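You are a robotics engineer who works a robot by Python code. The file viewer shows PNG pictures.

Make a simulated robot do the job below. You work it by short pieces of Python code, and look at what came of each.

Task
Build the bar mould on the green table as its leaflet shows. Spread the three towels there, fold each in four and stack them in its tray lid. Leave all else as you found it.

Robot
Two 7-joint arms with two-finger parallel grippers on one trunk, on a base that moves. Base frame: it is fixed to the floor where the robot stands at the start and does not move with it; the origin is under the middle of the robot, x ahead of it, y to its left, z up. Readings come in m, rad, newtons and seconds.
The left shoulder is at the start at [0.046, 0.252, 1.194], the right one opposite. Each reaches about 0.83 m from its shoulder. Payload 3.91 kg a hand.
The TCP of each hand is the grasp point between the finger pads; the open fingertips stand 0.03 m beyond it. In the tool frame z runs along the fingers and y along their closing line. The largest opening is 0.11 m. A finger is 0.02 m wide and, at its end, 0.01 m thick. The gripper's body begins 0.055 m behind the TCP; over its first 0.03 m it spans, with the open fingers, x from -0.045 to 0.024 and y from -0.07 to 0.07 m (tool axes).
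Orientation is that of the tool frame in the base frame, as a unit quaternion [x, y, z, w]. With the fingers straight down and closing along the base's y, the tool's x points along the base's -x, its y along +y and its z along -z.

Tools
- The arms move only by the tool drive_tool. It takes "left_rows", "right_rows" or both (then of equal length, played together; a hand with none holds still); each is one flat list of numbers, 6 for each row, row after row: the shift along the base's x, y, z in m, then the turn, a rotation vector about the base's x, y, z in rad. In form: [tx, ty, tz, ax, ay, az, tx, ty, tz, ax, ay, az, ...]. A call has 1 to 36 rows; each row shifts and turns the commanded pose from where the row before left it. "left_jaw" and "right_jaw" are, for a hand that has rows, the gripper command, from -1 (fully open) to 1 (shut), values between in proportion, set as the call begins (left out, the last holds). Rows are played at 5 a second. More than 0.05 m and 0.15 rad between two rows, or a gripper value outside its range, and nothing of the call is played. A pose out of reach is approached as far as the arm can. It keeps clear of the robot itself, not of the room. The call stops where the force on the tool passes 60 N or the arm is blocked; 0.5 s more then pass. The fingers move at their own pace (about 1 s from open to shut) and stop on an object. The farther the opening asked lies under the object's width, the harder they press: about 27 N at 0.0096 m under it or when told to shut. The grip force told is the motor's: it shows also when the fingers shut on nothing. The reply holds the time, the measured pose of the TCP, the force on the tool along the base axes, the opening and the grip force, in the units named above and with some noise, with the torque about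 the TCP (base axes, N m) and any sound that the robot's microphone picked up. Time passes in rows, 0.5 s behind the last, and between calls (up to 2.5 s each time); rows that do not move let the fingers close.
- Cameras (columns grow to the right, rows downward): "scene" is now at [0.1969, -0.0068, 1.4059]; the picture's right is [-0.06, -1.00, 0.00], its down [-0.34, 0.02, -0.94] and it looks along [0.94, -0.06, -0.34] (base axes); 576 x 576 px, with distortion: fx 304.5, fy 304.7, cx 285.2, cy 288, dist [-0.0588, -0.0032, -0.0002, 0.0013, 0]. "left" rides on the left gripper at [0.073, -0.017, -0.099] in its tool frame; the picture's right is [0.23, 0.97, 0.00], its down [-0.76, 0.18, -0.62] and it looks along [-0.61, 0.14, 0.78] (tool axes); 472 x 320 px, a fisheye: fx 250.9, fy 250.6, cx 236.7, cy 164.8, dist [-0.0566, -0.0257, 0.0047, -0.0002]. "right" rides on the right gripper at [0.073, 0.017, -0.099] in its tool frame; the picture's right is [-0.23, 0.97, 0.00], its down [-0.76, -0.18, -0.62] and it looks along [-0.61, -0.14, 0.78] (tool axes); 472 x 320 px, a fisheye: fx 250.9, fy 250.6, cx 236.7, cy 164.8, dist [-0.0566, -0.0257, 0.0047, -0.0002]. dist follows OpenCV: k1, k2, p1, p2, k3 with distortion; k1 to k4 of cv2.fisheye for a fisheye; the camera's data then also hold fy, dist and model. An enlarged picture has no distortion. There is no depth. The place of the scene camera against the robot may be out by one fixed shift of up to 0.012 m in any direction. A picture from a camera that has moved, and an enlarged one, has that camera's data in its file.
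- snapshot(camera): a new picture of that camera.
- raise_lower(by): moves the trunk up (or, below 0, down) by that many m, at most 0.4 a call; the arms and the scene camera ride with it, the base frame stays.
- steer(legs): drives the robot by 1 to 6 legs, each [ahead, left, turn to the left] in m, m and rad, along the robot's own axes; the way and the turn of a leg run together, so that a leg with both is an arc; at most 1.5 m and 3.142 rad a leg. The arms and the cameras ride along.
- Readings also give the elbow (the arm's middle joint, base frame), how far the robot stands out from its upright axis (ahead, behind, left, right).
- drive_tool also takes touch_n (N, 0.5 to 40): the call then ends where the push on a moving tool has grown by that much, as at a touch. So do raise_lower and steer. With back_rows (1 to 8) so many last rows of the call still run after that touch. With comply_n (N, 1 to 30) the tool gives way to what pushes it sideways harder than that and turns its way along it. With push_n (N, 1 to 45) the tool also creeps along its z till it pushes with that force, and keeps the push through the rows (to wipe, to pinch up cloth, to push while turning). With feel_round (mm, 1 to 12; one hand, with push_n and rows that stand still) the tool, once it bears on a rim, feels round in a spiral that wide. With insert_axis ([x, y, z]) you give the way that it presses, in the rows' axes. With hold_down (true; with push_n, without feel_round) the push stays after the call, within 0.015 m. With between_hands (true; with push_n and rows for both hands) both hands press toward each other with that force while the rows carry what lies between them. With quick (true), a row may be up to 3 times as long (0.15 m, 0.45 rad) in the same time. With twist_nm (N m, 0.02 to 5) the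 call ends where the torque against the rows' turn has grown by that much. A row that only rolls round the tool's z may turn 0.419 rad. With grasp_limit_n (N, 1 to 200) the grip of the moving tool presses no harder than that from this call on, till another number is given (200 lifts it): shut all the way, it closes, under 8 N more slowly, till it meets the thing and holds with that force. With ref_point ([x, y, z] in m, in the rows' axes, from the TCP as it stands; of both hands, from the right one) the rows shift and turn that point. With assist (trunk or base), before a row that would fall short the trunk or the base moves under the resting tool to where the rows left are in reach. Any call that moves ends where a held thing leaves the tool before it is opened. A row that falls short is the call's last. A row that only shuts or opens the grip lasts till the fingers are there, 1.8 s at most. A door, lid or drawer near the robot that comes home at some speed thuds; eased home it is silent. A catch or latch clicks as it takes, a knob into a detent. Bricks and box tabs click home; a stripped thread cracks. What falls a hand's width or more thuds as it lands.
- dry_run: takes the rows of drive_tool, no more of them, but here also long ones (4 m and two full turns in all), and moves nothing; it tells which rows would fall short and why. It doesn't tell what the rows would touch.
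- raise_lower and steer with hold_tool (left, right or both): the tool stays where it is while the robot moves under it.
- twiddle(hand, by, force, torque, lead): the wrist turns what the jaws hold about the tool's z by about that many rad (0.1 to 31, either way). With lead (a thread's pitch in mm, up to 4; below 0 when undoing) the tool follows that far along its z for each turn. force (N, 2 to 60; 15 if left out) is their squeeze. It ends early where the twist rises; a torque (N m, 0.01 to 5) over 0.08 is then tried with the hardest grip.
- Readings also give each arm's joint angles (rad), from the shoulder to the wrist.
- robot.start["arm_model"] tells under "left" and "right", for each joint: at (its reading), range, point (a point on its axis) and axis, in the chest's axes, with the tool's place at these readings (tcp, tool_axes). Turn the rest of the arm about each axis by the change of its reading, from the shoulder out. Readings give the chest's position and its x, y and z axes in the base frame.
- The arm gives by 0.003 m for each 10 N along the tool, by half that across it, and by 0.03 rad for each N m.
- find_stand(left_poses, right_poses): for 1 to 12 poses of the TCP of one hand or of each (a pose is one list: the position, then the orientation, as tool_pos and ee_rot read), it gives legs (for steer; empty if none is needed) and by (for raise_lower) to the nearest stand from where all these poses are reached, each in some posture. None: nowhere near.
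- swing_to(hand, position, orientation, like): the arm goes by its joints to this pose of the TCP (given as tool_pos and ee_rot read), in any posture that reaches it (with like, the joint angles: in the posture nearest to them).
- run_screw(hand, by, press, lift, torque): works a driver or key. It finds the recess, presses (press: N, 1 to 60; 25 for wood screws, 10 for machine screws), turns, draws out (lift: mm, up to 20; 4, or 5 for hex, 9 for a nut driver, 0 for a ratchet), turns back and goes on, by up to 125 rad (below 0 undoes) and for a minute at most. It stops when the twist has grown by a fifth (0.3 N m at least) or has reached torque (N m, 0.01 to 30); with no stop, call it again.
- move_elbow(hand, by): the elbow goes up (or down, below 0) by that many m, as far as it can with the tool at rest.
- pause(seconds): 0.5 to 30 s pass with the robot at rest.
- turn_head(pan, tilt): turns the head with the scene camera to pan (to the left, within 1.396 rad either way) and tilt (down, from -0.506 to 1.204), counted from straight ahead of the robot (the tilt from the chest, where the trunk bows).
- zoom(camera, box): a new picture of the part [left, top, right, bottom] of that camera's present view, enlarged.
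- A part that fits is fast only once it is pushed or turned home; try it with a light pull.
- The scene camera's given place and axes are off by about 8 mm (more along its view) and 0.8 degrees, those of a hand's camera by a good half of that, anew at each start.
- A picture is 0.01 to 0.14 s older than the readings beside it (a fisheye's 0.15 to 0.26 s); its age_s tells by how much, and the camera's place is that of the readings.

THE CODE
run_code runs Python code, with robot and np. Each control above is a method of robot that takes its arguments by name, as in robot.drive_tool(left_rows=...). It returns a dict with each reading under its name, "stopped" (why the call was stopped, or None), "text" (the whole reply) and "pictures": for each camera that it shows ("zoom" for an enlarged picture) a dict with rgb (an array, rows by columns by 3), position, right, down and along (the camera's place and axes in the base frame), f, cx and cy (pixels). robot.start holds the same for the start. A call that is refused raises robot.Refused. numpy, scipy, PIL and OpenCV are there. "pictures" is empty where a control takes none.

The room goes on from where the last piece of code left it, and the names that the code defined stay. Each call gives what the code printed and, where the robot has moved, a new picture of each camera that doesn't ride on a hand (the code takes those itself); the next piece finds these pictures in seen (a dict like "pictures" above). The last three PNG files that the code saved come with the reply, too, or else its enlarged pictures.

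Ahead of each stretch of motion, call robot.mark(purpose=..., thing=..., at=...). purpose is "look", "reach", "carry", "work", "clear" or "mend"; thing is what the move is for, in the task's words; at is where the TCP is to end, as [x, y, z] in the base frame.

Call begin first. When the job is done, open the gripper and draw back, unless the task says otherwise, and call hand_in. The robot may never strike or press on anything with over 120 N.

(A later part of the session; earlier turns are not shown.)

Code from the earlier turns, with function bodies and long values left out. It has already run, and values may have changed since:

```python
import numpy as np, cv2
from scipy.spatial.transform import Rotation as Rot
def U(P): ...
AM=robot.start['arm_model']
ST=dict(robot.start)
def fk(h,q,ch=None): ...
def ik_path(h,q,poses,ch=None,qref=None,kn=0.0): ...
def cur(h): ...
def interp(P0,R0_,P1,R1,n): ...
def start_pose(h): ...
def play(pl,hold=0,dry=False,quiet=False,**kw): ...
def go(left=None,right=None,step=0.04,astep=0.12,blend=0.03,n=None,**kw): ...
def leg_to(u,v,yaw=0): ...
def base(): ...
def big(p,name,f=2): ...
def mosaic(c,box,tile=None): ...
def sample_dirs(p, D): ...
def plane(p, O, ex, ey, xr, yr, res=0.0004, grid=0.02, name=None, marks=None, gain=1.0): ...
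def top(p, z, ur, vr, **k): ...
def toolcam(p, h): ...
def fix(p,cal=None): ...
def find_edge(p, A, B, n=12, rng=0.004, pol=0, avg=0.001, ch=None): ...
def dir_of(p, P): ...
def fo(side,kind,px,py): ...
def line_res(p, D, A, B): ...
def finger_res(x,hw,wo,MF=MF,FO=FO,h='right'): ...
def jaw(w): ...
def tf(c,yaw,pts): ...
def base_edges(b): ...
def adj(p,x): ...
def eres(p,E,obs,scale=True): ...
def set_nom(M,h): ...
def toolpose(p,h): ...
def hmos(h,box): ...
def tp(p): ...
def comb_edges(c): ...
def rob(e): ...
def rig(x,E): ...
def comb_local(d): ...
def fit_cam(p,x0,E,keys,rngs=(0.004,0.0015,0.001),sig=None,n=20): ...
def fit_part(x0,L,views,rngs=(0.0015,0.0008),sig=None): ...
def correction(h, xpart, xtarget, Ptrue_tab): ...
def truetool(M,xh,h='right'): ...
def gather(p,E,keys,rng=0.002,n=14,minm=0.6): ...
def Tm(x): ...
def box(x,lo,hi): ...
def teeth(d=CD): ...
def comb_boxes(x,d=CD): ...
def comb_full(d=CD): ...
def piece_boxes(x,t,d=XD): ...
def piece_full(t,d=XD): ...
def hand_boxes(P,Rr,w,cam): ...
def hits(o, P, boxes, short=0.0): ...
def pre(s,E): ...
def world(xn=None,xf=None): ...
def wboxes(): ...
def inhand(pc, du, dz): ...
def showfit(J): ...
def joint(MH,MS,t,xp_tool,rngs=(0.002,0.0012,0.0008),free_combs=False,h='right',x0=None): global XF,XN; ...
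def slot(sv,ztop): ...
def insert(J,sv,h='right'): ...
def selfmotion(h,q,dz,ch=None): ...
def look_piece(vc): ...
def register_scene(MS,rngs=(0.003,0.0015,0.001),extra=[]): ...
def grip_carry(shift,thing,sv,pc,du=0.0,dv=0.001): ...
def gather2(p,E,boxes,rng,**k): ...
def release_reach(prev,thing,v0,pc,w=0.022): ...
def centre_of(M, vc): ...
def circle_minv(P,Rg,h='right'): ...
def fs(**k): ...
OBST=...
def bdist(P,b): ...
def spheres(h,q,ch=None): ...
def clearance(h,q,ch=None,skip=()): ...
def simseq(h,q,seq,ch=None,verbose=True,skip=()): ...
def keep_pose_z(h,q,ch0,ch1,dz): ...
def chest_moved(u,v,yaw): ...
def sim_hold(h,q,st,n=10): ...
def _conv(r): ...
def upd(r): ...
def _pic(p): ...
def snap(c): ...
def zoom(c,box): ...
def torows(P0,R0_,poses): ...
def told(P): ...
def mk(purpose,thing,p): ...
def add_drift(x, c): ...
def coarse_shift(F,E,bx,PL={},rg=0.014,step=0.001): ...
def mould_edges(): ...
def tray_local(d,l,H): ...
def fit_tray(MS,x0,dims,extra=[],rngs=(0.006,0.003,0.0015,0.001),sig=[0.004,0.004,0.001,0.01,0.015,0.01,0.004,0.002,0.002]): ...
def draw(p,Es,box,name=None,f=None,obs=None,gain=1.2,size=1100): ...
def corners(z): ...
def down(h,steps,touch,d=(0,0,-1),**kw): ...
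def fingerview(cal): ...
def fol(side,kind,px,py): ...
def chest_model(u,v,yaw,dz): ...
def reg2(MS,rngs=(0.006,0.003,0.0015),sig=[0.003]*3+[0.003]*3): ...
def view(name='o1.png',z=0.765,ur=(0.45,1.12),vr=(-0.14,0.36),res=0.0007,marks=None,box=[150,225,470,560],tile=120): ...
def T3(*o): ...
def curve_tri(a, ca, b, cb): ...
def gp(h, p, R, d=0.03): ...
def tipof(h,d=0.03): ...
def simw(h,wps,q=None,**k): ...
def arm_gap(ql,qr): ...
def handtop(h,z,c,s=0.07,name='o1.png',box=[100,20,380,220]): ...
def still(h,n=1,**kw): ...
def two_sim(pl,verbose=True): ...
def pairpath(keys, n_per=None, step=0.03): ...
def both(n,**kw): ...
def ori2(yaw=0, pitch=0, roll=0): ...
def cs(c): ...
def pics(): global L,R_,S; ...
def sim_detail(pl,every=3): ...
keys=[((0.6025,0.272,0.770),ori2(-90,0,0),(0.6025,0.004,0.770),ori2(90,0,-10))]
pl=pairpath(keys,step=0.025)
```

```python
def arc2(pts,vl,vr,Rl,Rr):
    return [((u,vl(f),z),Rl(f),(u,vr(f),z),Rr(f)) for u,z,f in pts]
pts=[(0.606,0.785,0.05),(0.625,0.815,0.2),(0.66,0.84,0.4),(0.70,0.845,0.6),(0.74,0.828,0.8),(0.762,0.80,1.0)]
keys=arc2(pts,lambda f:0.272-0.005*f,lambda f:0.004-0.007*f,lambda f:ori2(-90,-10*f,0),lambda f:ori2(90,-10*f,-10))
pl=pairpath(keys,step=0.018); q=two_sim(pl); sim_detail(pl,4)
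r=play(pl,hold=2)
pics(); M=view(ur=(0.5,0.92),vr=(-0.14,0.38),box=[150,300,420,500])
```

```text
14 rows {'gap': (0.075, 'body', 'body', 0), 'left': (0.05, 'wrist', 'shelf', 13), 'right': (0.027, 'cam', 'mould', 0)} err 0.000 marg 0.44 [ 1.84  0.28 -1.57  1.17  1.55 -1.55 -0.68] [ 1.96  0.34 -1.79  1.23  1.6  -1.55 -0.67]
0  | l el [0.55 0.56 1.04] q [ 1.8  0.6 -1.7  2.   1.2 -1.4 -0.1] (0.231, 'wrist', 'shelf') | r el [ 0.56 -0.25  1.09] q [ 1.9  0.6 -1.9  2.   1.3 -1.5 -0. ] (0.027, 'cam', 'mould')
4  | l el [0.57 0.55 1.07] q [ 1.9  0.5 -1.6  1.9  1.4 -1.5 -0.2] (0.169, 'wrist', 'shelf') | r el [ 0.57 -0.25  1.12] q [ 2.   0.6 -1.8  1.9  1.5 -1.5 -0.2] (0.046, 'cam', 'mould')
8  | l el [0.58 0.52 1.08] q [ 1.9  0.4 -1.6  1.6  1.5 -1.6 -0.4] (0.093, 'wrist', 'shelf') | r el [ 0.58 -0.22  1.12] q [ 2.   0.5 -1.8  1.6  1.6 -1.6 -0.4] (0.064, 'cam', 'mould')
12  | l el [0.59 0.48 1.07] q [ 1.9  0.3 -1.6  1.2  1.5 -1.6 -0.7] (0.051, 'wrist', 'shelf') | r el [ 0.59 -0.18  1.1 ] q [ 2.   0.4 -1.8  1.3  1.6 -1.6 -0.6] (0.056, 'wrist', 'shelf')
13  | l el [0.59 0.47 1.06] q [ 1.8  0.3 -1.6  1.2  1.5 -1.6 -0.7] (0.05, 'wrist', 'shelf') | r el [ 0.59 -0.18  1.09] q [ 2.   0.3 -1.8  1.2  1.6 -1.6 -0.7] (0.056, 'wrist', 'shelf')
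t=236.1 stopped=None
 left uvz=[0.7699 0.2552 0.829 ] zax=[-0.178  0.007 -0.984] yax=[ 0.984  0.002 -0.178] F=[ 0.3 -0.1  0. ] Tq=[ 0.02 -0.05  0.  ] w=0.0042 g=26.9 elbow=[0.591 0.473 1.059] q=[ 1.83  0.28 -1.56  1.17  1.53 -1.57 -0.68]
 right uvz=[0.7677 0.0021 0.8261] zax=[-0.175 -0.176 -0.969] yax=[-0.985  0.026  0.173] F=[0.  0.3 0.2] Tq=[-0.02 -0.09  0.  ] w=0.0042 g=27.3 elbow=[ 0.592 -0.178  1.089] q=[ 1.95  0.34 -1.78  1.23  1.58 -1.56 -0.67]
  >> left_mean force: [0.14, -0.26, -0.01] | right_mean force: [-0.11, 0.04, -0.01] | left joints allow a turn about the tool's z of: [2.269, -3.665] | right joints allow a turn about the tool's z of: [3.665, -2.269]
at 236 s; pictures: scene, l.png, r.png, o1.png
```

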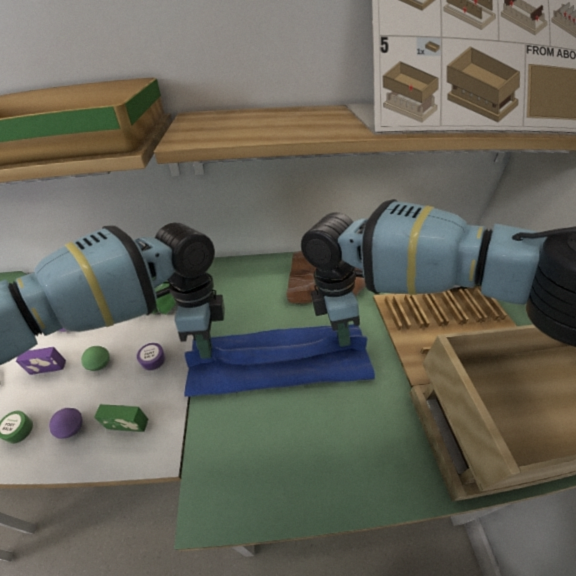

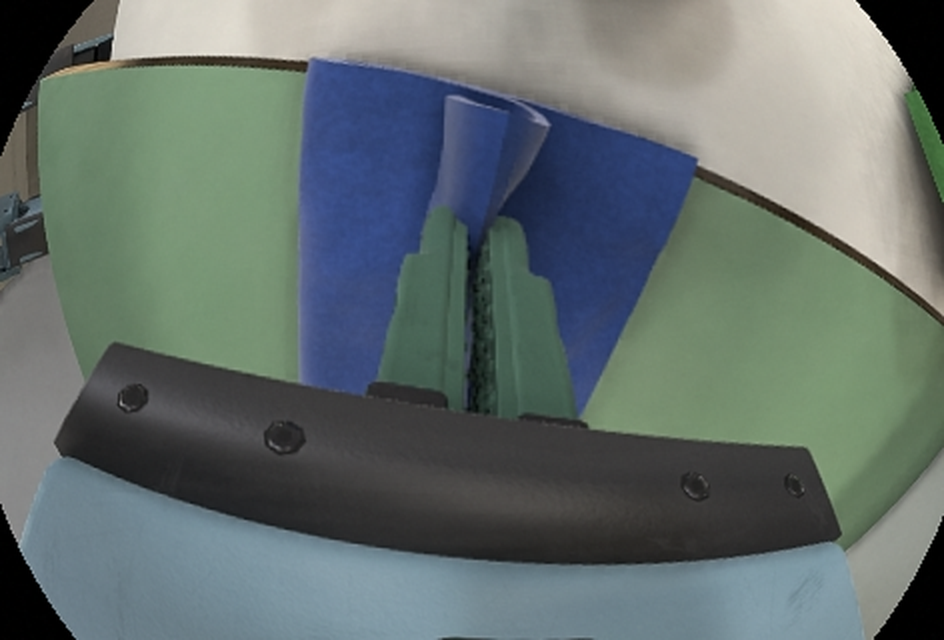

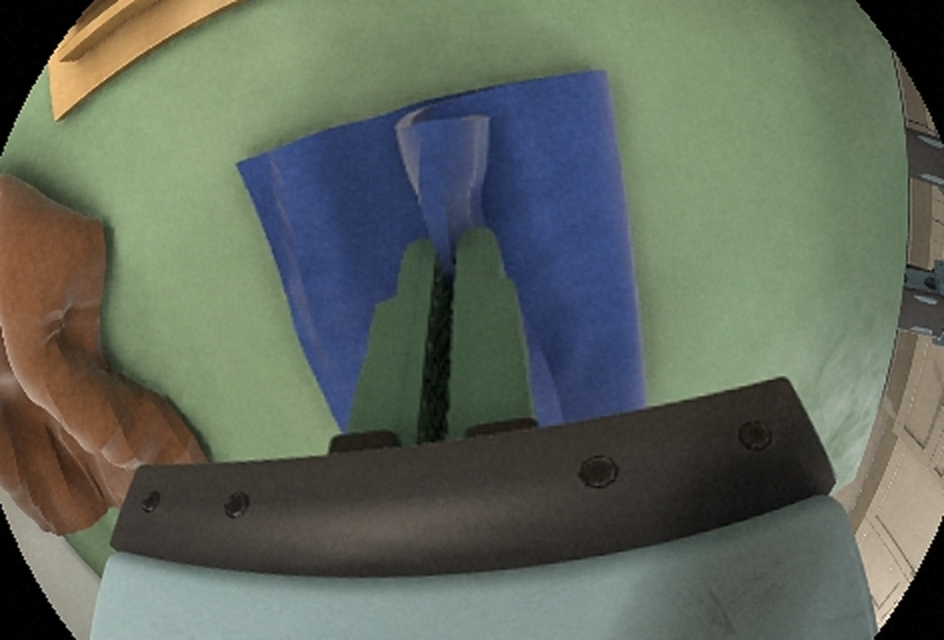

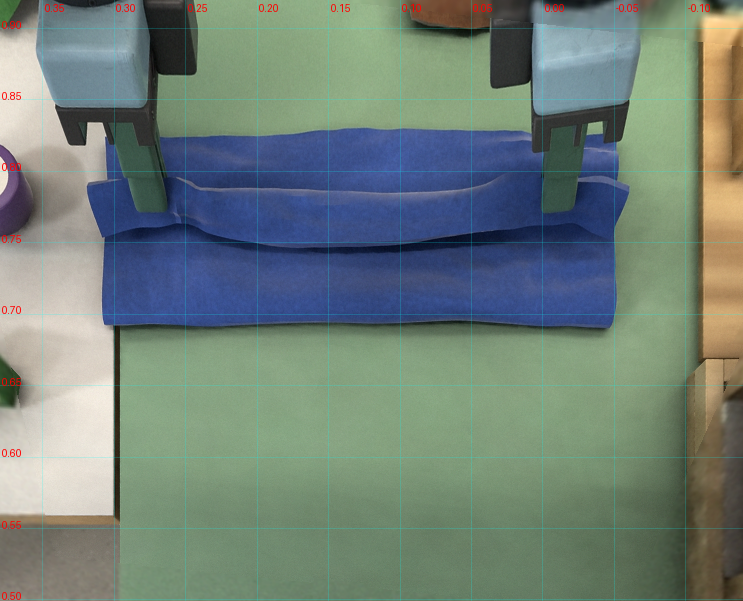

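```python
keys=[((0.775,0.267,0.80),ori2(-90,-13,0),(0.775,-0.003,0.80),ori2(90,-13,-10))]
pl=pairpath(keys,step=0.012); r=play(pl,quiet=True)
keys=[((0.787,0.267,0.798),ori2(-90,-12,0),(0.787,-0.003,0.798),ori2(90,-12,-10))]
pl=pairpath(keys,step=0.012); pl={h:[cur(h)]*2+pl[h] for h in pl}; q=two_sim(pl)
r=play(pl,hold=1,left_jaw=jaw(0.035),right_jaw=jaw(0.035))
pics(); M=view(ur=(0.6,0.92),vr=(-0.14,0.38),box=[150,300,420,440])
```

```text
5 rows {'gap': (0.077, 'body', 'body', 4), 'left': (0.032, 'wrist', 'shelf', 4), 'right': (0.038, 'wrist', 'shelf', 4)} err 0.000 marg 0.40 [ 1.84  0.19 -1.54  0.94  1.55 -1.59 -0.82] [ 1.93  0.26 -1.76  1.01  1.61 -1.59 -0.79]
t=239.3 stopped=None
 left uvz=[0.7966 0.2549 0.8295] zax=[-0.214  0.001 -0.977] yax=[ 0.977  0.    -0.214] F=[0.1 0.3 0.2] Tq=[-0.04  0.01  0.01] w=0.0352 g=0.1 elbow=[0.595 0.441 1.06 ] q=[ 1.84  0.18 -1.54  0.93  1.55 -1.6  -0.82]
 right uvz=[0.7936 0.002  0.8272] zax=[-0.216 -0.168 -0.962] yax=[-0.976  0.034  0.213] F=[ 0.1 -0.2  0.4] Tq=[ 0.03 -0.01 -0.02] w=0.0352 g=0.1 elbow=[ 0.597 -0.149  1.084] q=[ 1.93  0.26 -1.75  1.    1.61 -1.6  -0.8 ]
  >> left joints allow a turn about the tool's z of: [2.094, -3.84] | right joints allow a turn about the tool's z of: [3.84, -2.094]
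at 239 s; pictures: scene, l.png, r.png, o1.png
```

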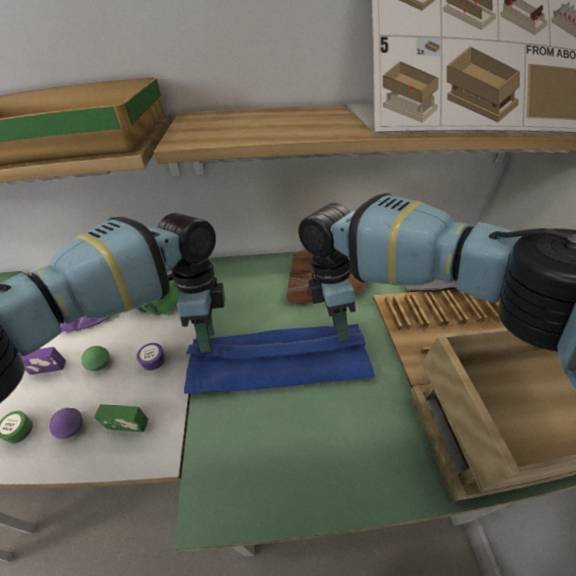

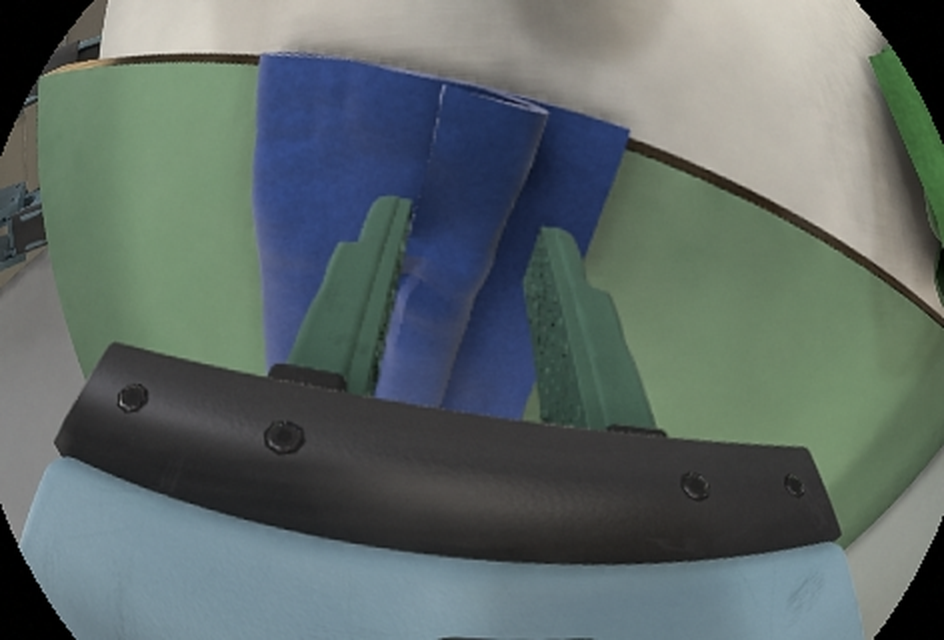

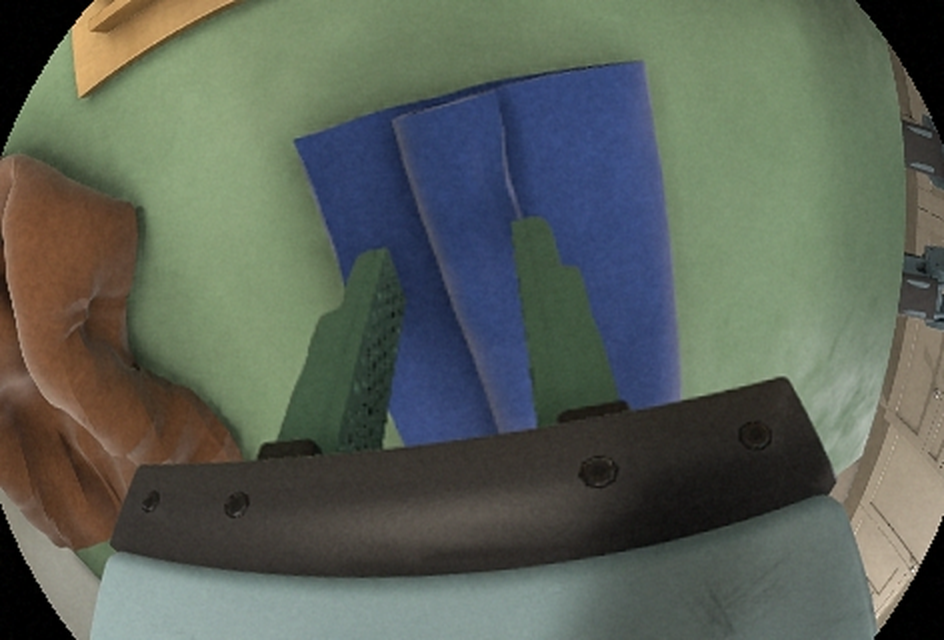

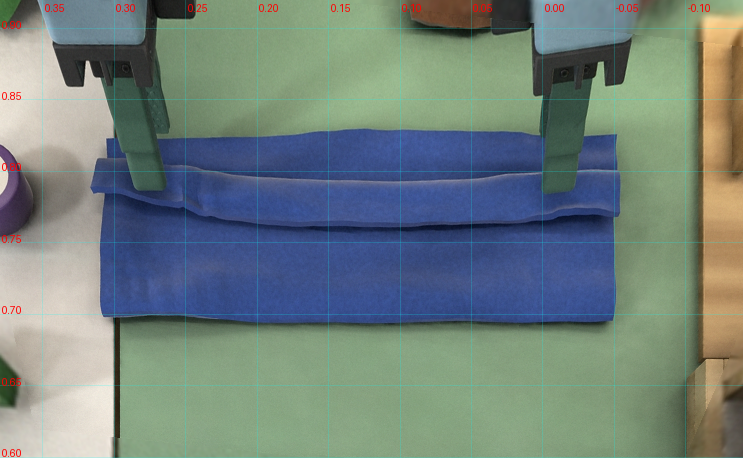

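```python
pics(); M=view(ur=(0.6,0.92),vr=(-0.14,0.38),box=[150,300,420,440])
```

```text
at 239 s; pictures: l.png, r.png, o1.png
```

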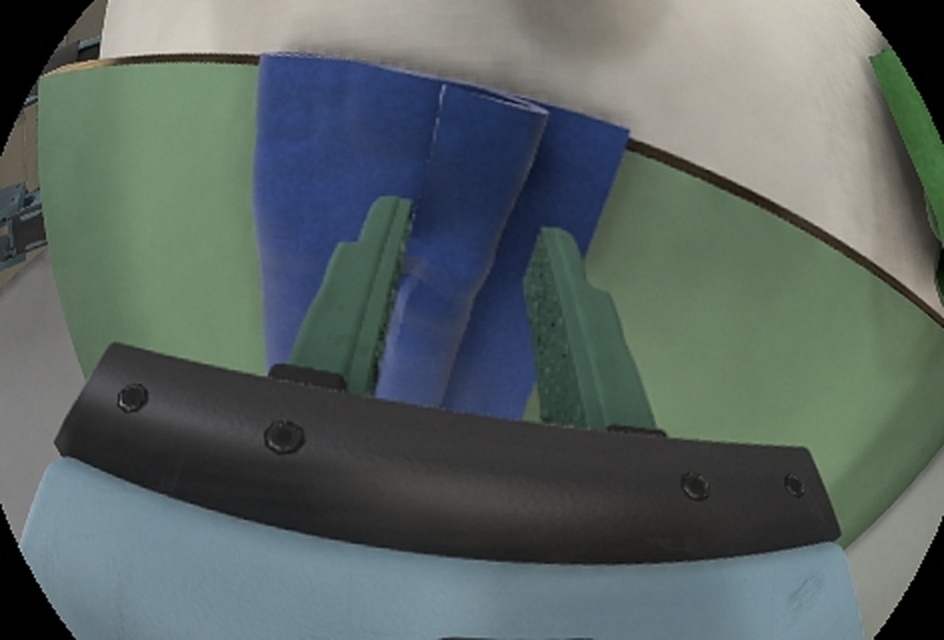

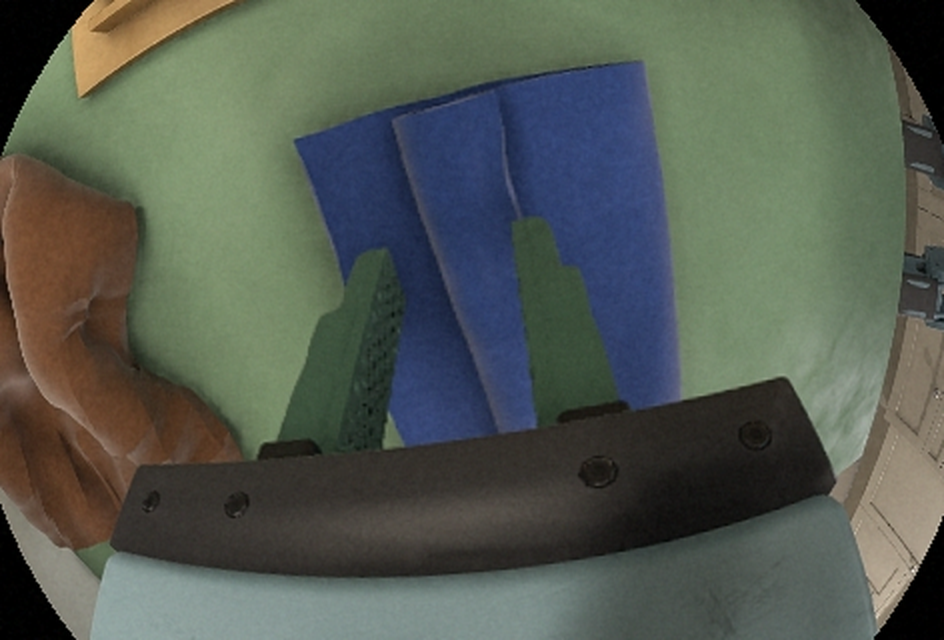

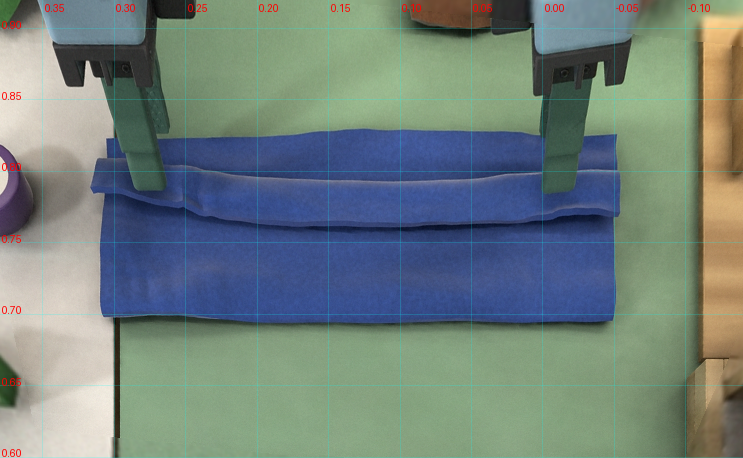

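```python
mk('work','blue towel: stroke the hem flat',(0.84,0.255,0.82))
def k2(u,z,p,vl=0.267,vr=-0.003,rr=-8): return ((u,vl,z),ori2(-90,p,0),(u,vr,z),ori2(90,p,rr))
keys=[k2(0.776,0.797,-10),k2(0.774,0.778,-5),k2(0.80,0.778,0),k2(0.835,0.781,7),k2(0.845,0.80,12)]
pl=pairpath(keys,step=0.012); q=two_sim(pl)
r=play(pl,hold=2,left_jaw=jaw(0.06),right_jaw=jaw(0.06))
pics(); M=view(ur=(0.6,0.92),vr=(-0.14,0.38),box=[150,300,420,440])
```

```text
11 rows {'gap': (0.079, 'body', 'body', 0), 'left': (0.037, 'wrist', 'shelf', 0), 'right': (0.042, 'wrist', 'shelf', 0)} err 0.000 marg 0.43 [ 1.86  0.28 -1.59  1.18  1.26 -1.3  -0.63] [ 1.96  0.37 -1.8   1.25  1.31 -1.29 -0.62]
t=241.9 stopped=None
 left uvz=[0.8418 0.2553 0.8311] zax=[ 0.209  0.    -0.978] yax=[0.978 0.003 0.209] F=[-0.5  0.3  0. ] Tq=[-0.04 -0.07 -0.01] w=0.0602 g=0.1 elbow=[0.592 0.476 1.066] q=[ 1.86  0.28 -1.6   1.18  1.26 -1.3  -0.62]
 right uvz=[0.8397 0.0014 0.8291] zax=[ 0.208 -0.139 -0.968] yax=[-0.978 -0.024 -0.207] F=[-0.4  0.2 -0.1] Tq=[-0.03 -0.05  0.  ] w=0.0602 g=0.1 elbow=[ 0.591 -0.183  1.099] q=[ 1.98  0.36 -1.83  1.24  1.33 -1.27 -0.61]
  >> left_mean force: [-0.36, 0.29, 0.1] | right_mean force: [-0.25, 0.09, -0.08] | left joints allow a turn about the tool's z of: [2.269, -4.363] | right joints allow a turn about the tool's z of: [3.665, -2.269]
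at 242 s; pictures: scene, l.png, r.png, o1.png
```

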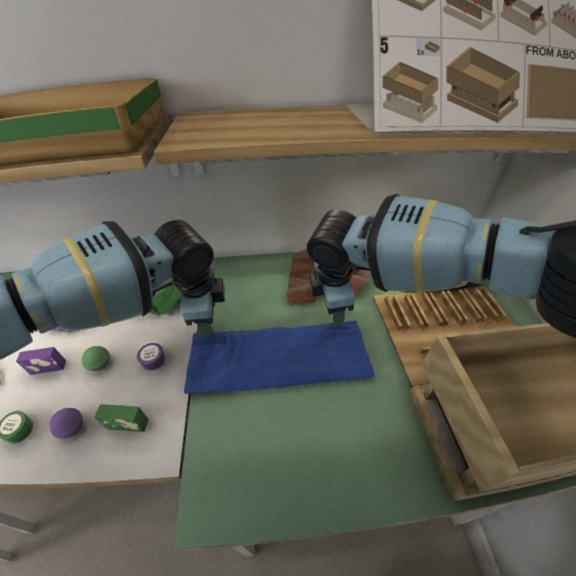

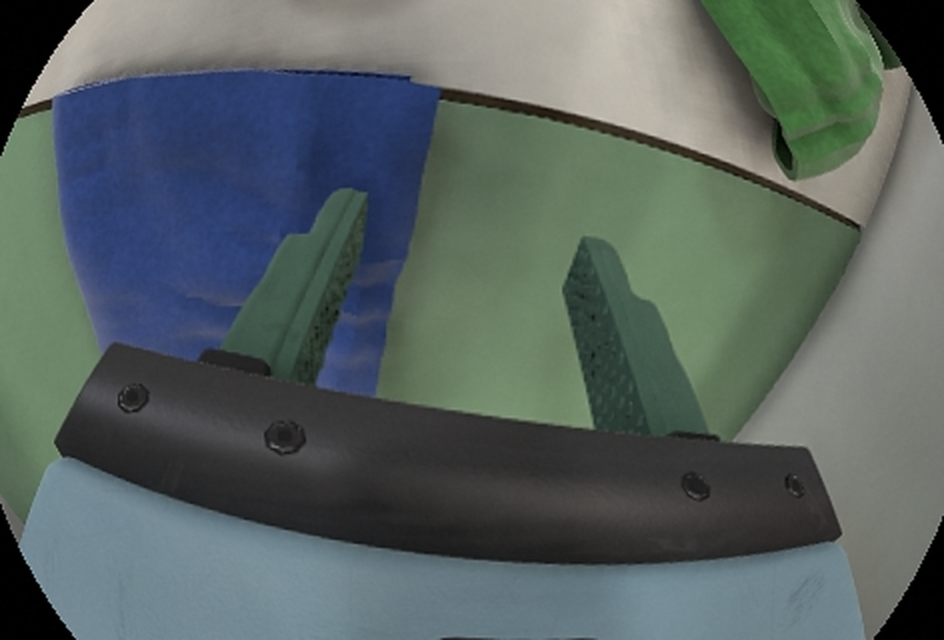

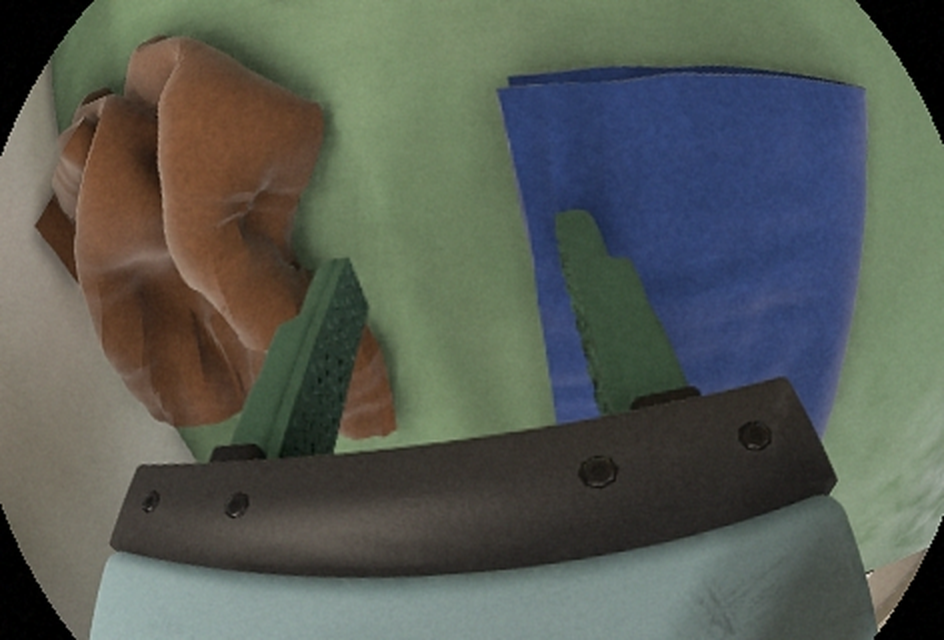

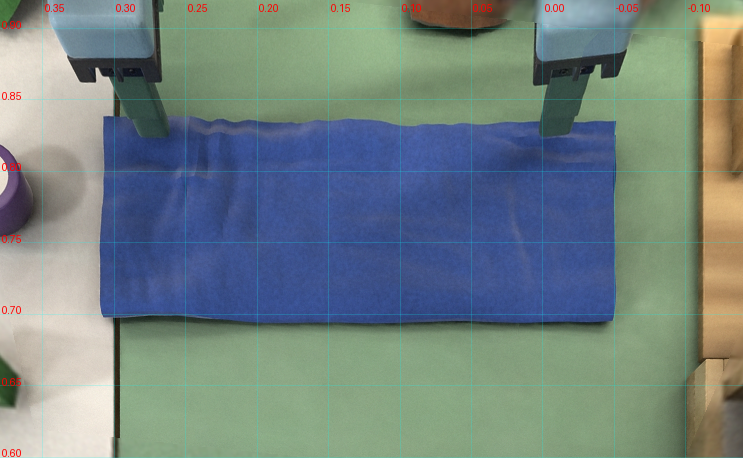

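```python
def simk(h,q,keys,ch=None,start=None,skip=('table2','table')):
    # keys: (name, tip, R); straight interpolation of the tip; prints worst clearance per leg
    q=np.array(q,float); t,Rm,p,a=fk(h,q,ch); prev=(t,Rot.from_matrix(Rm)); rng=np.array(AM[h]['range'])
    for name,tip,R in keys:
        tg=gp(h,tip,R); n=int(max(np.linalg.norm(tg[0]-prev[0])/0.015,(tg[1]*prev[1].inv()).magnitude()/0.06))+1
        o=ik_path(h,q,interp(*prev,*tg,n),ch); w=min(clearance(h,x[0],ch,skip=skip) for x in o); q=o[-1][0]; prev=tg
        print('%-8s el %s q %s clr %s err %.3f marg %.2f'%(name,U(o[-1][1][3]).round(3),q.round(2),w,max(x[2] for x in o),min(np.min(np.minimum(x[0]-rng[:,0],rng[:,1]-x[0])) for x in o)))
    return q
qr=ST['right_joint angles']
q1=simk('right',qr,[('hover',(0.775,-0.02,0.82),ori2(10,8,0)),('pick',(0.764,-0.025,0.768),ori2(0,6,0)),('top',(0.764,0.13,0.89),ori2(0,12,0)),('rel',(0.764,0.245,0.80),ori2(0,15,0)),('stroke',(0.764,0.31,0.785),ori2(0,18,5)),
 ('up',(0.764,0.25,0.84),ori2(0,15,0)),('spine',(0.764,0.155,0.773),ori2(0,8,0)),('lift',(0.72,0.12,0.98),ori2(0,8,0)),('over',(0.62,-0.05,1.10),ori2(0,0,0)),('over2',(0.572,-0.17,1.09),ori2(0,0,0)),('touch',(0.572,-0.17,1.0),ori2(0,0,0)),('lay',(0.572,-0.30,0.875),ori2(0,0,0)),('up',(0.572,-0.30,0.96),ori2(0,0,0))])
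```

```text
hover    el [ 0.558 -0.259  1.095] q [ 1.94  0.61 -1.69  1.6   1.35 -1.32  0.86] clr (0.049, 'cam', 'mould') err 0.000 marg 0.68
pick     el [ 0.555 -0.257  1.068] q [ 1.85  0.6  -1.71  1.56  1.31 -1.26  1.02] clr (0.021, 'fore', 'mould') err 0.000 marg 0.70
top      el [ 0.599 -0.154  1.122] q [ 2.03  0.27 -1.62  1.54  1.35 -1.46  1.29] clr (0.028, 'fore', 'mould') err 0.000 marg 0.55
rel      el [ 0.594 -0.036  1.071] q [ 1.88 -0.08 -1.72  1.18  1.21 -1.32  1.34] clr (0.085, 'elbow', 'mould') err 0.000 marg 0.32
stroke   el [0.579 0.013 1.056] q [ 1.83 -0.23 -1.72  1.01  1.15 -1.21  1.36] clr (0.086, 'elbow', 'mould') err 0.000 marg 0.17
up       el [ 0.597 -0.036  1.092] q [ 1.94 -0.08 -1.67  1.21  1.25 -1.38  1.34] clr (0.098, 'elbow', 'mould') err 0.000 marg 0.19
spine    el [ 0.596 -0.113  1.058] q [ 1.85  0.15 -1.7   1.32  1.28 -1.32  1.23] clr (0.057, 'elbow', 'mould') err 0.000 marg 0.35
lift     el [ 0.593 -0.171  1.167] q [ 2.16  0.33 -1.51  1.67  1.55 -1.63  1.34] clr (0.065, 'elbow', 'mould') err 0.000 marg 0.38
over     el [ 0.508 -0.315  1.207] q [ 2.33  0.81 -1.31  1.99  1.96 -1.91  1.27] clr (0.094, 'elbow', 'wallR') err 0.000 marg 0.10
over2    el [ 0.408 -0.394  1.176] q [ 2.31  1.21 -1.25  2.14  1.98 -1.98  1.04] clr (0.015, 'elbow', 'wallR') err 0.000 marg 0.02
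touch    el [ 0.387 -0.406  1.147] q [ 2.14  1.3  -1.35  2.27  1.79 -1.79  1.  ] clr (0.003, 'elbow', 'wallR') err 0.000 marg 0.05
lay      el [ 0.292 -0.427  1.127] q [ 1.91  1.6  -1.54  2.11  1.51 -1.47  0.52] clr (-0.018, 'elbow', 'wallR') err 0.000 marg 0.24
up       el [ 0.294 -0.426  1.134] q [ 2.04  1.59 -1.4   2.11  1.66 -1.71  0.53] clr (-0.018, 'elbow', 'wallR') err 0.000 marg 0.30
at 242 s; pictures: none, as the robot has not moved
```

```python
def swivel(h,q,dz,ch=None):
    q=np.array(q,float); t,Rm,p,a=fk(h,q,ch); z0=p[3][2]; P,Rg=t,Rot.from_matrix(Rm)
    for i in range(400):
        t,Rm,p,a=fk(h,q,ch)
        if abs(p[3][2]-z0)>=abs(dz): break
        J=np.vstack([np.cross(a,t-p).T,a.T]); n=np.linalg.svd(J)[2][-1]
        d=fk(h,q+n*1e-3,ch)[2][3][2]-p[3][2]
        if abs(d)<5e-6: break
        q=ik_path(h,q+n*0.01*np.sign(d*dz),[(P,Rg)],ch)[0][0]
    return q
chain=[('hover',(0.775,-0.02,0.82),ori2(10,8,0)),('pick',(0.764,-0.025,0.768),ori2(0,6,0)),('top',(0.764,0.13,0.89),ori2(0,12,0)),('rel',(0.764,0.245,0.80),ori2(0,15,0)),('stroke',(0.764,0.31,0.785),ori2(0,18,5)),
 ('up',(0.764,0.25,0.84),ori2(0,15,0)),('spine',(0.764,0.155,0.773),ori2(0,8,0)),('lift',(0.72,0.12,0.98),ori2(0,8,0)),('over',(0.62,-0.05,1.10),ori2(0,0,0)),('over2',(0.572,-0.17,1.09),ori2(0,0,-5)),('touch',(0.572,-0.17,1.0),ori2(0,0,-10)),('lay',(0.572,-0.30,0.875),ori2(0,0,-15)),('up',(0.572,-0.30,0.96),ori2(0,0,-15))]
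for dz in (0.05,0.09):
    q0=swivel('right',qr,dz); print(dz,q0.round(2),U(fk('right',q0)[2][3]).round(3)); simk('right',q0,chain)
```

```text
0.05 [ 2.16  0.28 -2.17  1.24  1.6  -1.06 -0.59] [ 0.597 -0.161  1.149]
hover    el [ 0.57  -0.232  1.179] q [ 2.27  0.5  -2.18  1.6   1.63 -1.    0.89] clr (0.049, 'cam', 'mould') err 0.000 marg 0.39
pick     el [ 0.576 -0.227  1.151] q [ 2.18  0.49 -2.21  1.56  1.6  -0.94  1.06] clr (0.047, 'fore', 'mould') err 0.000 marg 0.35
top      el [ 0.591 -0.129  1.216] q [ 2.35  0.19 -2.06  1.54  1.69 -1.11  1.31] clr (0.057, 'fore', 'mould') err 0.000 marg 0.36
rel      el [ 0.594 -0.011  1.143] q [ 2.14 -0.17 -2.11  1.18  1.6  -1.04  1.4 ] clr (0.096, 'body', 'shelf') err 0.000 marg 0.23
stroke   el [0.579 0.034 1.116] q [ 2.06 -0.31 -2.1   1.01  1.56 -0.97  1.43] clr (0.138, 'wrist', 'shelf') err 0.000 marg 0.09
up       el [ 0.593 -0.013  1.166] q [ 2.21 -0.16 -2.06  1.21  1.64 -1.09  1.38] clr (0.121, 'wrist', 'shelf') err 0.000 marg 0.12
spine    el [ 0.604 -0.085  1.135] q [ 2.11  0.05 -2.12  1.32  1.64 -1.01  1.26] clr (0.118, 'wrist', 'shelf') err 0.000 marg 0.27
lift     el [ 0.569 -0.156  1.265] q [ 2.51  0.27 -1.95  1.67  1.86 -1.27  1.29] clr (0.096, 'body', 'shelf') err 0.000 marg 0.45
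over     el [ 0.462 -0.313  1.293] q [ 2.79  0.81 -1.87  1.99  2.13 -1.61  1.11] clr (0.096, 'elbow', 'wallR') err 0.000 marg 0.17
over2    el [ 0.385 -0.386  1.242] q [ 2.89  1.16 -1.93  2.16  2.03 -1.82  0.98] clr (0.023, 'elbow', 'wallR') err 0.000 marg 0.07
touch    el [ 0.4   -0.388  1.22 ] q [ 2.75  1.16 -2.05  2.3   1.8  -1.68  1.07] clr (0.021, 'elbow', 'wallR') err 0.000 marg 0.09
lay      el [ 0.326 -0.422  1.14 ] q [ 2.58  1.48 -2.27  2.22  1.31 -1.58  0.74] clr (-0.013, 'elbow', 'wallR') err 0.000 marg 0.20
up       el [ 0.322 -0.423  1.15 ] q [ 2.73  1.49 -2.14  2.22  1.48 -1.8   0.69] clr (-0.014, 'elbow', 'wallR') err 0.000 marg 0.21
0.09 [ 2.3   0.15 -2.48  1.24  1.89 -0.86 -0.63] [ 0.598 -0.125  1.19 ]
hover    el [ 0.574 -0.179  1.24 ] q [ 2.48  0.31 -2.55  1.6   1.95 -0.72  0.8 ] clr (0.049, 'cam', 'mould') err 0.000 marg 0.02
pick     el [ 0.585 -0.179  1.204] q [ 2.36  0.31 -2.55  1.56  1.89 -0.69  1.  ] clr (0.06, 'fore', 'mould') err 0.000 marg 0.02
top      el [ 0.572 -0.084  1.273] q [ 2.56  0.04 -2.36  1.54  2.   -0.85  1.22] clr (0.069, 'body', 'mould') err 0.000 marg 0.03
rel      el [0.577 0.026 1.187] q [ 2.31 -0.3  -2.4   1.18  1.95 -0.82  1.34] clr (0.096, 'body', 'shelf') err 0.000 marg 0.10
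stroke   el [0.571 0.052 1.143] q [ 2.16 -0.38 -2.3   1.01  1.79 -0.84  1.41] clr (0.138, 'wrist', 'shelf') err 0.002 marg 0.02
up       el [0.582 0.008 1.197] q [ 2.32 -0.24 -2.25  1.21  1.86 -0.95  1.35] clr (0.121, 'wrist', 'shelf') err 0.000 marg 0.04
spine    el [ 0.601 -0.061  1.167] q [ 2.23 -0.03 -2.32  1.32  1.85 -0.86  1.23] clr (0.118, 'wrist', 'shelf') err 0.000 marg 0.19
lift     el [ 0.551 -0.134  1.306] q [ 2.66  0.2  -2.14  1.67  2.04 -1.1   1.22] clr (0.096, 'body', 'shelf') err 0.000 marg 0.25
over     el [ 0.444 -0.303  1.323] q [ 2.95  0.76 -2.07  1.99  2.2  -1.5   1.04] clr (0.106, 'elbow', 'wallR') err 0.000 marg 0.02
over2    el [ 0.381 -0.385  1.248] q [ 2.95  1.15 -1.99  2.16  2.03 -1.79  0.96] clr (0.024, 'elbow', 'wallR') err 0.000 marg 0.02
touch    el [ 0.398 -0.386  1.227] q [ 2.8   1.15 -2.11  2.3   1.81 -1.66  1.06] clr (0.022, 'elbow', 'wallR') err 0.000 marg 0.04
lay      el [ 0.327 -0.422  1.142] q [ 2.64  1.47 -2.34  2.22  1.31 -1.57  0.75] clr (-0.013, 'elbow', 'wallR') err 0.000 marg 0.18
up       el [ 0.322 -0.423  1.153] q [ 2.8   1.48 -2.21  2.22  1.49 -1.79  0.69] clr (-0.014, 'elbow', 'wallR') err 0.000 marg 0.17
at 242 s; pictures: none, as the robot has not moved
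```

```python
def simq(h,q,keys,ch=None,skip=('table2','table'),st=0.025):
    q=np.array(q,float); t,Rm,p,a=fk(h,q,ch); prev=(t,Rot.from_matrix(Rm)); rng=np.array(AM[h]['range']); w=(9,); mg=9; er=0; j6=0
    for k in keys:
        tip,R=k[-2:]; tg=gp(h,tip,R); n=int(max(np.linalg.norm(tg[0]-prev[0])/st,(tg[1]*prev[1].inv()).magnitude()/0.1))+1
        o=ik_path(h,q,interp(*prev,*tg,n),ch); w=min([w]+[clearance(h,x[0],ch,skip=skip) for x in o]); q=o[-1][0]; prev=tg
        er=max(er,max(x[2] for x in o)); mg=min(mg,min(np.min(np.minimum(x[0]-rng[:,0],rng[:,1]-x[0])) for x in o)); j6=max(j6,max(abs(x[0][5]) for x in o))
    return q,w,round(mg,2),round(er,3),round(j6,2)
res=[]
for dz in (0,0.04):
    q0=swivel('right',qr,dz) if dz else qr
    qs=simq('right',q0,chain[:7])[0]
    for p1 in (-20,-10,0,15):
      for r1 in (-25,-10,10):
        for p2 in (-30,-15,0):
          for r2 in (-35,-20):
            ks=[((0.72,0.12,0.98),ori2(0,8,0)),((0.63,-0.05,1.08),ori2(0,p1/2+4,r1/2)),((0.572,-0.16,1.07),ori2(0,p1,r1)),((0.572,-0.16,1.0),ori2(0,(p1*2+p2)/3,(2*r1+r2)/3)),((0.572,-0.29,0.875),ori2(0,p2,r2))]
            q,w,mg,er,j6=simq('right',qs,ks,st=0.04); res.append((w,mg,er,j6,dz,p1,r1,p2,r2))
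res.sort(key=lambda x:-min(x[0][0],x[1]/4))
for x in res[:12]: print(x)
```

```text
((-0.002, 'body', 'mould'), np.float64(0.02), np.float64(0.0), np.float64(1.99), 0, -20, -25, -15, -20)
((-0.002, 'body', 'mould'), np.float64(0.02), np.float64(0.0), np.float64(1.99), 0, -20, -10, -15, -20)
((-0.002, 'body', 'mould'), np.float64(0.02), np.float64(0.002), np.float64(1.99), 0, -20, 10, -15, -20)
((-0.002, 'body', 'mould'), np.float64(0.02), np.float64(0.0), np.float64(1.99), 0, -10, -25, -15, -20)
((-0.002, 'body', 'mould'), np.float64(0.02), np.float64(0.0), np.float64(1.99), 0, -10, -10, -15, -20)
((-0.002, 'body', 'mould'), np.float64(0.08), np.float64(0.0), np.float64(1.92), 0, -10, 10, -15, -20)
((-0.002, 'body', 'mould'), np.float64(0.02), np.float64(0.0), np.float64(1.99), 0, 0, -25, -15, -20)
((-0.002, 'body', 'mould'), np.float64(0.02), np.float64(0.0), np.float64(1.99), 0, 0, -10, -15, -20)
((-0.002, 'body', 'mould'), np.float64(0.12), np.float64(0.0), np.float64(1.89), 0, 0, 10, -15, -20)
((-0.002, 'body', 'mould'), np.float64(0.02), np.float64(0.0), np.float64(1.99), 0, 15, -25, -15, -20)
((-0.002, 'body', 'mould'), np.float64(0.09), np.float64(0.0), np.float64(1.92), 0, 15, -10, -15, -20)
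((-0.002, 'body', 'mould'), np.float64(0.02), np.float64(0.0), np.float64(1.99), 0.04, -20, -25, -15, -20)
at 242 s; pictures: none, as the robot has not moved
```

```python
OBST['mould']=((0.476,-0.413,0.755),(0.667,-0.104,0.875))
OBST['trayN']=((0.476,-0.413,0.85),(0.483,-0.104,0.923)); OBST['trayF']=((0.660,-0.413,0.85),(0.667,-0.104,0.923))
OBST['trayL']=((0.476,-0.117,0.85),(0.667,-0.104,0.923)); OBST['trayR']=((0.476,-0.413,0.85),(0.667,-0.40,0.923))
qs=simq('right',qr,chain[:8])[0]
for (bu,bv,by) in ((0.206,0.159,0),(0.19,0.22,0),(0.18,0.26,0),(0.12,0.159,0),(0.19,0.20,-15)):
    ch=chest_moved(bu,bv,by); res=[]
    for p1 in (-10,5):
      for r1 in (-15,5):
        for p2 in (-25,-10,5):
          for r2 in (-35,-20,0):
            ks=[((0.63,-0.05,1.08),ori2(0,p1/2+4,r1/2)),((0.572,-0.16,1.07),ori2(0,p1,r1)),((0.572,-0.16,1.0),ori2(0,(p1*2+p2)/3,(2*r1+r2)/3)),((0.572,-0.29,0.875),ori2(0,p2,r2))]
            q,w,mg,er,j6=simq('right',qs,ks,ch=ch,st=0.05); res.append((w,float(mg),float(er),float(j6),p1,r1,p2,r2))
    res.sort(key=lambda x:-min(x[0][0],x[1]/4)); print(bu,bv,by)
    for x in res[:4]: print('  ',x)
```

```text
0.206 0.159 0
   ((0.006, 'body', 'trayF'), 0.02, 0.0, 1.99, -10, -15, -25, -20)
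   ((0.02, 'elbow', 'wallR'), 0.02, 0.0, 1.99, -10, -15, -10, -35)
   ((0.006, 'body', 'trayF'), 0.02, 0.0, 1.99, -10, 5, -25, -20)
   ((0.014, 'elbow', 'wallR'), 0.02, 0.0, 1.99, -10, 5, -10, -35)
0.19 0.22 0
   ((0.043, 'body', 'trayF'), 0.15, 0.0, 1.86, 5, 5, -10, 0)
   ((0.038, 'cam', 'trayN'), 0.15, 0.0, 1.86, 5, 5, 5, -20)
   ((0.043, 'elbow', 'wallR'), 0.15, 0.0, 1.86, 5, 5, 5, 0)
   ((0.034, 'body', 'trayF'), 0.15, 0.0, 1.86, 5, 5, -10, -20)
0.18 0.26 0
   ((0.034, 'body', 'trayF'), 0.13, 0.0, 1.88, 5, 5, -10, -20)
   ((0.043, 'body', 'trayF'), 0.13, 0.0, 1.88, 5, 5, -10, 0)
   ((0.038, 'cam', 'trayN'), 0.13, 0.0, 1.88, 5, 5, 5, -20)
   ((0.052, 'cam', 'trayN'), 0.13, 0.0, 1.88, 5, 5, 5, 0)
0.12 0.159 0
   ((0.027, 'elbow', 'wallR'), 0.18, 0.0, 1.83, 5, 5, -10, -20)
   ((0.019, 'body', 'trayF'), 0.14, 0.0, 1.87, 5, 5, -25, 0)
   ((0.019, 'cam', 'trayN'), 0.17, 0.0, 1.84, 5, 5, 5, -35)
   ((0.022, 'body', 'trayF'), 0.07, 0.0, 1.94, 5, 5, -10, -35)
0.19 0.2 -15
   ((0.039, 'elbow', 'wallR'), 0.21, 0.0, 1.8, 5, 5, -10, 0)
   ((0.034, 'body', 'trayF'), 0.19, 0.0, 1.82, 5, 5, -10, -20)
   ((0.032, 'elbow', 'wallR'), 0.21, 0.0, 1.8, 5, 5, 5, -20)
   ((0.023, 'elbow', 'wallR'), 0.21, 0.0, 1.8, 5, 5, 5, 0)
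at 242 s; pictures: none, as the robot has not moved
```

```python
keys=[((0.82,0.29,0.85),ori2(-82,12,0),(0.82,-0.01,0.835),ori2(65,10,-5)),
      ((0.74,0.40,0.89),ori2(-65,10,0),(0.775,-0.022,0.83),ori2(25,6,-2)),
      ((0.68,0.50,0.90),ori2(-50,10,0),(0.764,-0.025,0.805),ori2(0,3,0))]
pl=pairpath(keys,step=0.035); q=two_sim(pl); sim_detail(pl,4)
simk('right',q['right'],[('pick',(0.764,-0.025,0.768),ori2(0,3,0))])
```

```text
15 rows {'gap': (0.087, 'body', 'body', 0), 'left': (0.047, 'wrist', 'shelf', 1), 'right': (0.048, 'cam', 'trayF', 8)} err 0.000 marg 0.46 [ 1.94  1.17 -1.48  2.06  1.4  -1.48  0.01] [ 1.92  0.6  -1.7   1.56  1.42 -1.34  0.98]
0  | l el [0.59 0.48 1.07] q [ 1.9  0.3 -1.6  1.2  1.3 -1.3 -0.6] (0.05, 'wrist', 'shelf') | r el [ 0.59 -0.19  1.1 ] q [ 2.   0.4 -1.8  1.3  1.3 -1.3 -0.5] (0.054, 'wrist', 'shelf')
4  | l el [0.58 0.53 1.09] q [ 1.9  0.5 -1.6  1.5  1.3 -1.4 -0.4] (0.057, 'wrist', 'shelf') | r el [ 0.58 -0.22  1.11] q [ 2.   0.5 -1.8  1.4  1.4 -1.3 -0.1] (0.053, 'wrist', 'shelf')
8  | l el [0.54 0.61 1.1 ] q [ 1.9  0.7 -1.5  1.8  1.3 -1.5 -0.2] (0.102, 'body', 'shelf') | r el [ 0.57 -0.24  1.11] q [ 2.   0.6 -1.7  1.5  1.4 -1.4  0.4] (0.048, 'cam', 'trayF')
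12  | l el [0.46 0.69 1.11] q [ 1.9  1.1 -1.5  2.   1.4 -1.5 -0. ] (0.143, 'body', 'shelf') | r el [ 0.56 -0.25  1.09] q [ 1.9  0.6 -1.7  1.6  1.4 -1.4  0.9] (0.06, 'fore', 'trayF')
14  | l el [0.43 0.71 1.12] q [ 1.9  1.2 -1.5  2.1  1.4 -1.5  0. ] (0.161, 'body', 'shelf') | r el [ 0.56 -0.26  1.09] q [ 1.9  0.6 -1.7  1.6  1.4 -1.3  1. ] (0.053, 'fore', 'trayF')
pick     el [ 0.559 -0.251  1.07 ] q [ 1.86  0.58 -1.72  1.51  1.38 -1.28  0.97] clr (0.023, 'fore', 'trayF') err 0.000 marg 0.68
at 242 s; pictures: none, as the robot has not moved
```

```python
mk('reach','blue towel, right edge',(0.762,-0.025,0.80))
r=play(pl,hold=2,left_jaw=jaw(0.06),right_jaw=jaw(0.04))
M=view(ur=(0.6,0.92),vr=(-0.14,0.38),box=[150,300,420,440])
handtop('right',0.768,(0.764,-0.02),s=0.08,name='o3.png')
```

```text
t=245.4 stopped=None
 left uvz=[0.6777 0.4882 0.9314] zax=[ 0.179 -0.006 -0.984] yax=[0.756 0.641 0.133] F=[-0.   0.1  0.6] Tq=[-0.02 -0.01  0.  ] w=0.0602 g=0.0 elbow=[0.425 0.706 1.114] q=[ 1.93  1.18 -1.47  2.06  1.4  -1.47  0.01]
 right uvz=[ 0.762  -0.0247  0.8339] zax=[ 0.055 -0.001 -0.998] yax=[-0.006  1.    -0.002] F=[-0.2 -0.6 -0.2] Tq=[ 0.07 -0.03  0.  ] w=0.0400 g=0.1 elbow=[ 0.558 -0.258  1.085] q=[ 1.91  0.6  -1.68  1.56  1.41 -1.35  0.98]
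  >> left_mean force: [-0.22, 0.52, 0.51] | right_mean force: [-0.23, -0.22, -0.2] | left joints allow a turn about the tool's z of: [2.967, -2.967] | right joints allow a turn about the tool's z of: [2.094, -3.84]
at 245 s; pictures: scene, o1.png, o3.png
```

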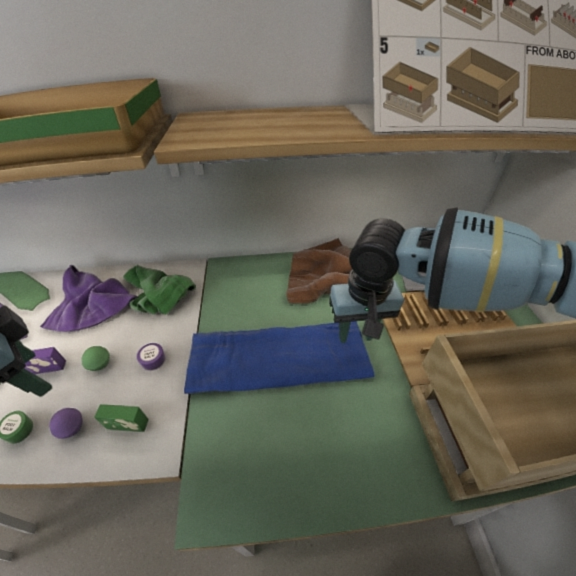

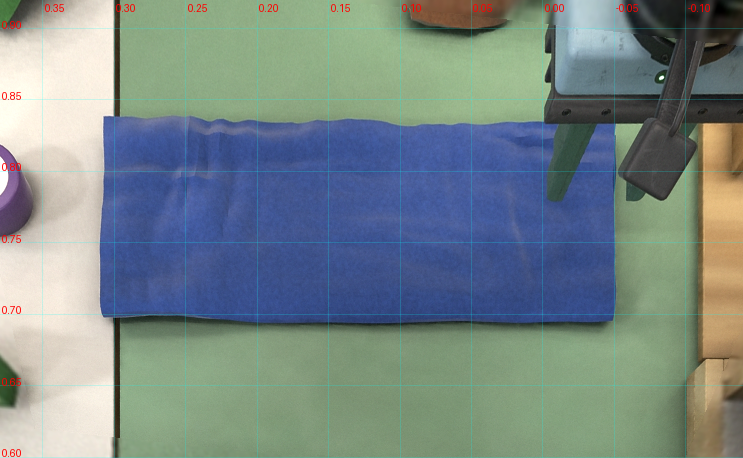

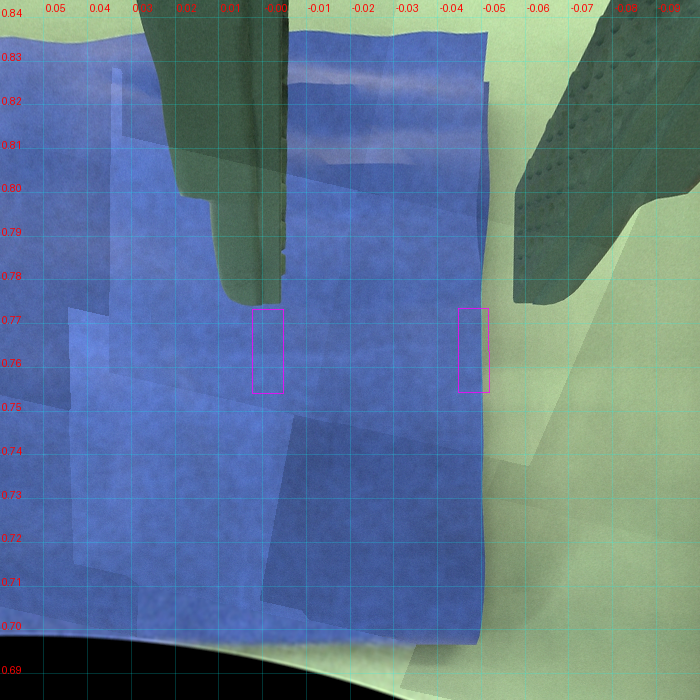

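```python
r=go(right=[gp('right',(0.763,-0.0245,0.774),ori2(0,3,0))],step=0.025,quiet=True)
r=still('right',6,push_n=7); print(tipof('right'))
mk('work','blue towel: second fold',(0.757,0.245,0.83))
if ST['right_force'][2]>4:
    r=still('right',5,right_jaw=1,push_n=7)
pics(); M=view(ur=(0.6,0.92),vr=(-0.14,0.38),box=[150,300,420,440])
```

```text
t=247.8 stopped=None
 right uvz=[ 0.762  -0.0247  0.798 ] zax=[ 0.055  0.    -0.999] yax=[0.004 1.    0.   ] F=[-1.2 -1.   6.2] Tq=[0.03 0.05 0.01] w=0.0400 g=0.1 elbow=[ 0.559 -0.251  1.07 ] q=[ 1.86  0.58 -1.72  1.52  1.38 -1.28  0.98]
  >> left_mean force: [-0.13, 0.29, 0.37] | right_mean force: [-0.91, -0.42, 3.73] | right joints allow a turn about the tool's z of: [2.094, -4.014]
[ 0.7636 -0.0246  0.768 ]
t=249.8 stopped=None
 right uvz=[ 0.7628 -0.0241  0.7997] zax=[ 0.056  0.003 -0.998] yax=[0.004 1.    0.003] F=[0.6 0.1 6.6] Tq=[ 0.05 -0.07 -0.01] w=0.0102 g=27.1 elbow=[ 0.559 -0.252  1.07 ] q=[ 1.86  0.58 -1.71  1.52  1.38 -1.28  0.98]
  >> left_mean force: [-0.1, 0.29, 0.36] | right_mean force: [0.39, -0.3, 7.51] | right joints allow a turn about the tool's z of: [2.094, -4.014]
at 250 s; pictures: scene, l.png, r.png, o1.png
```

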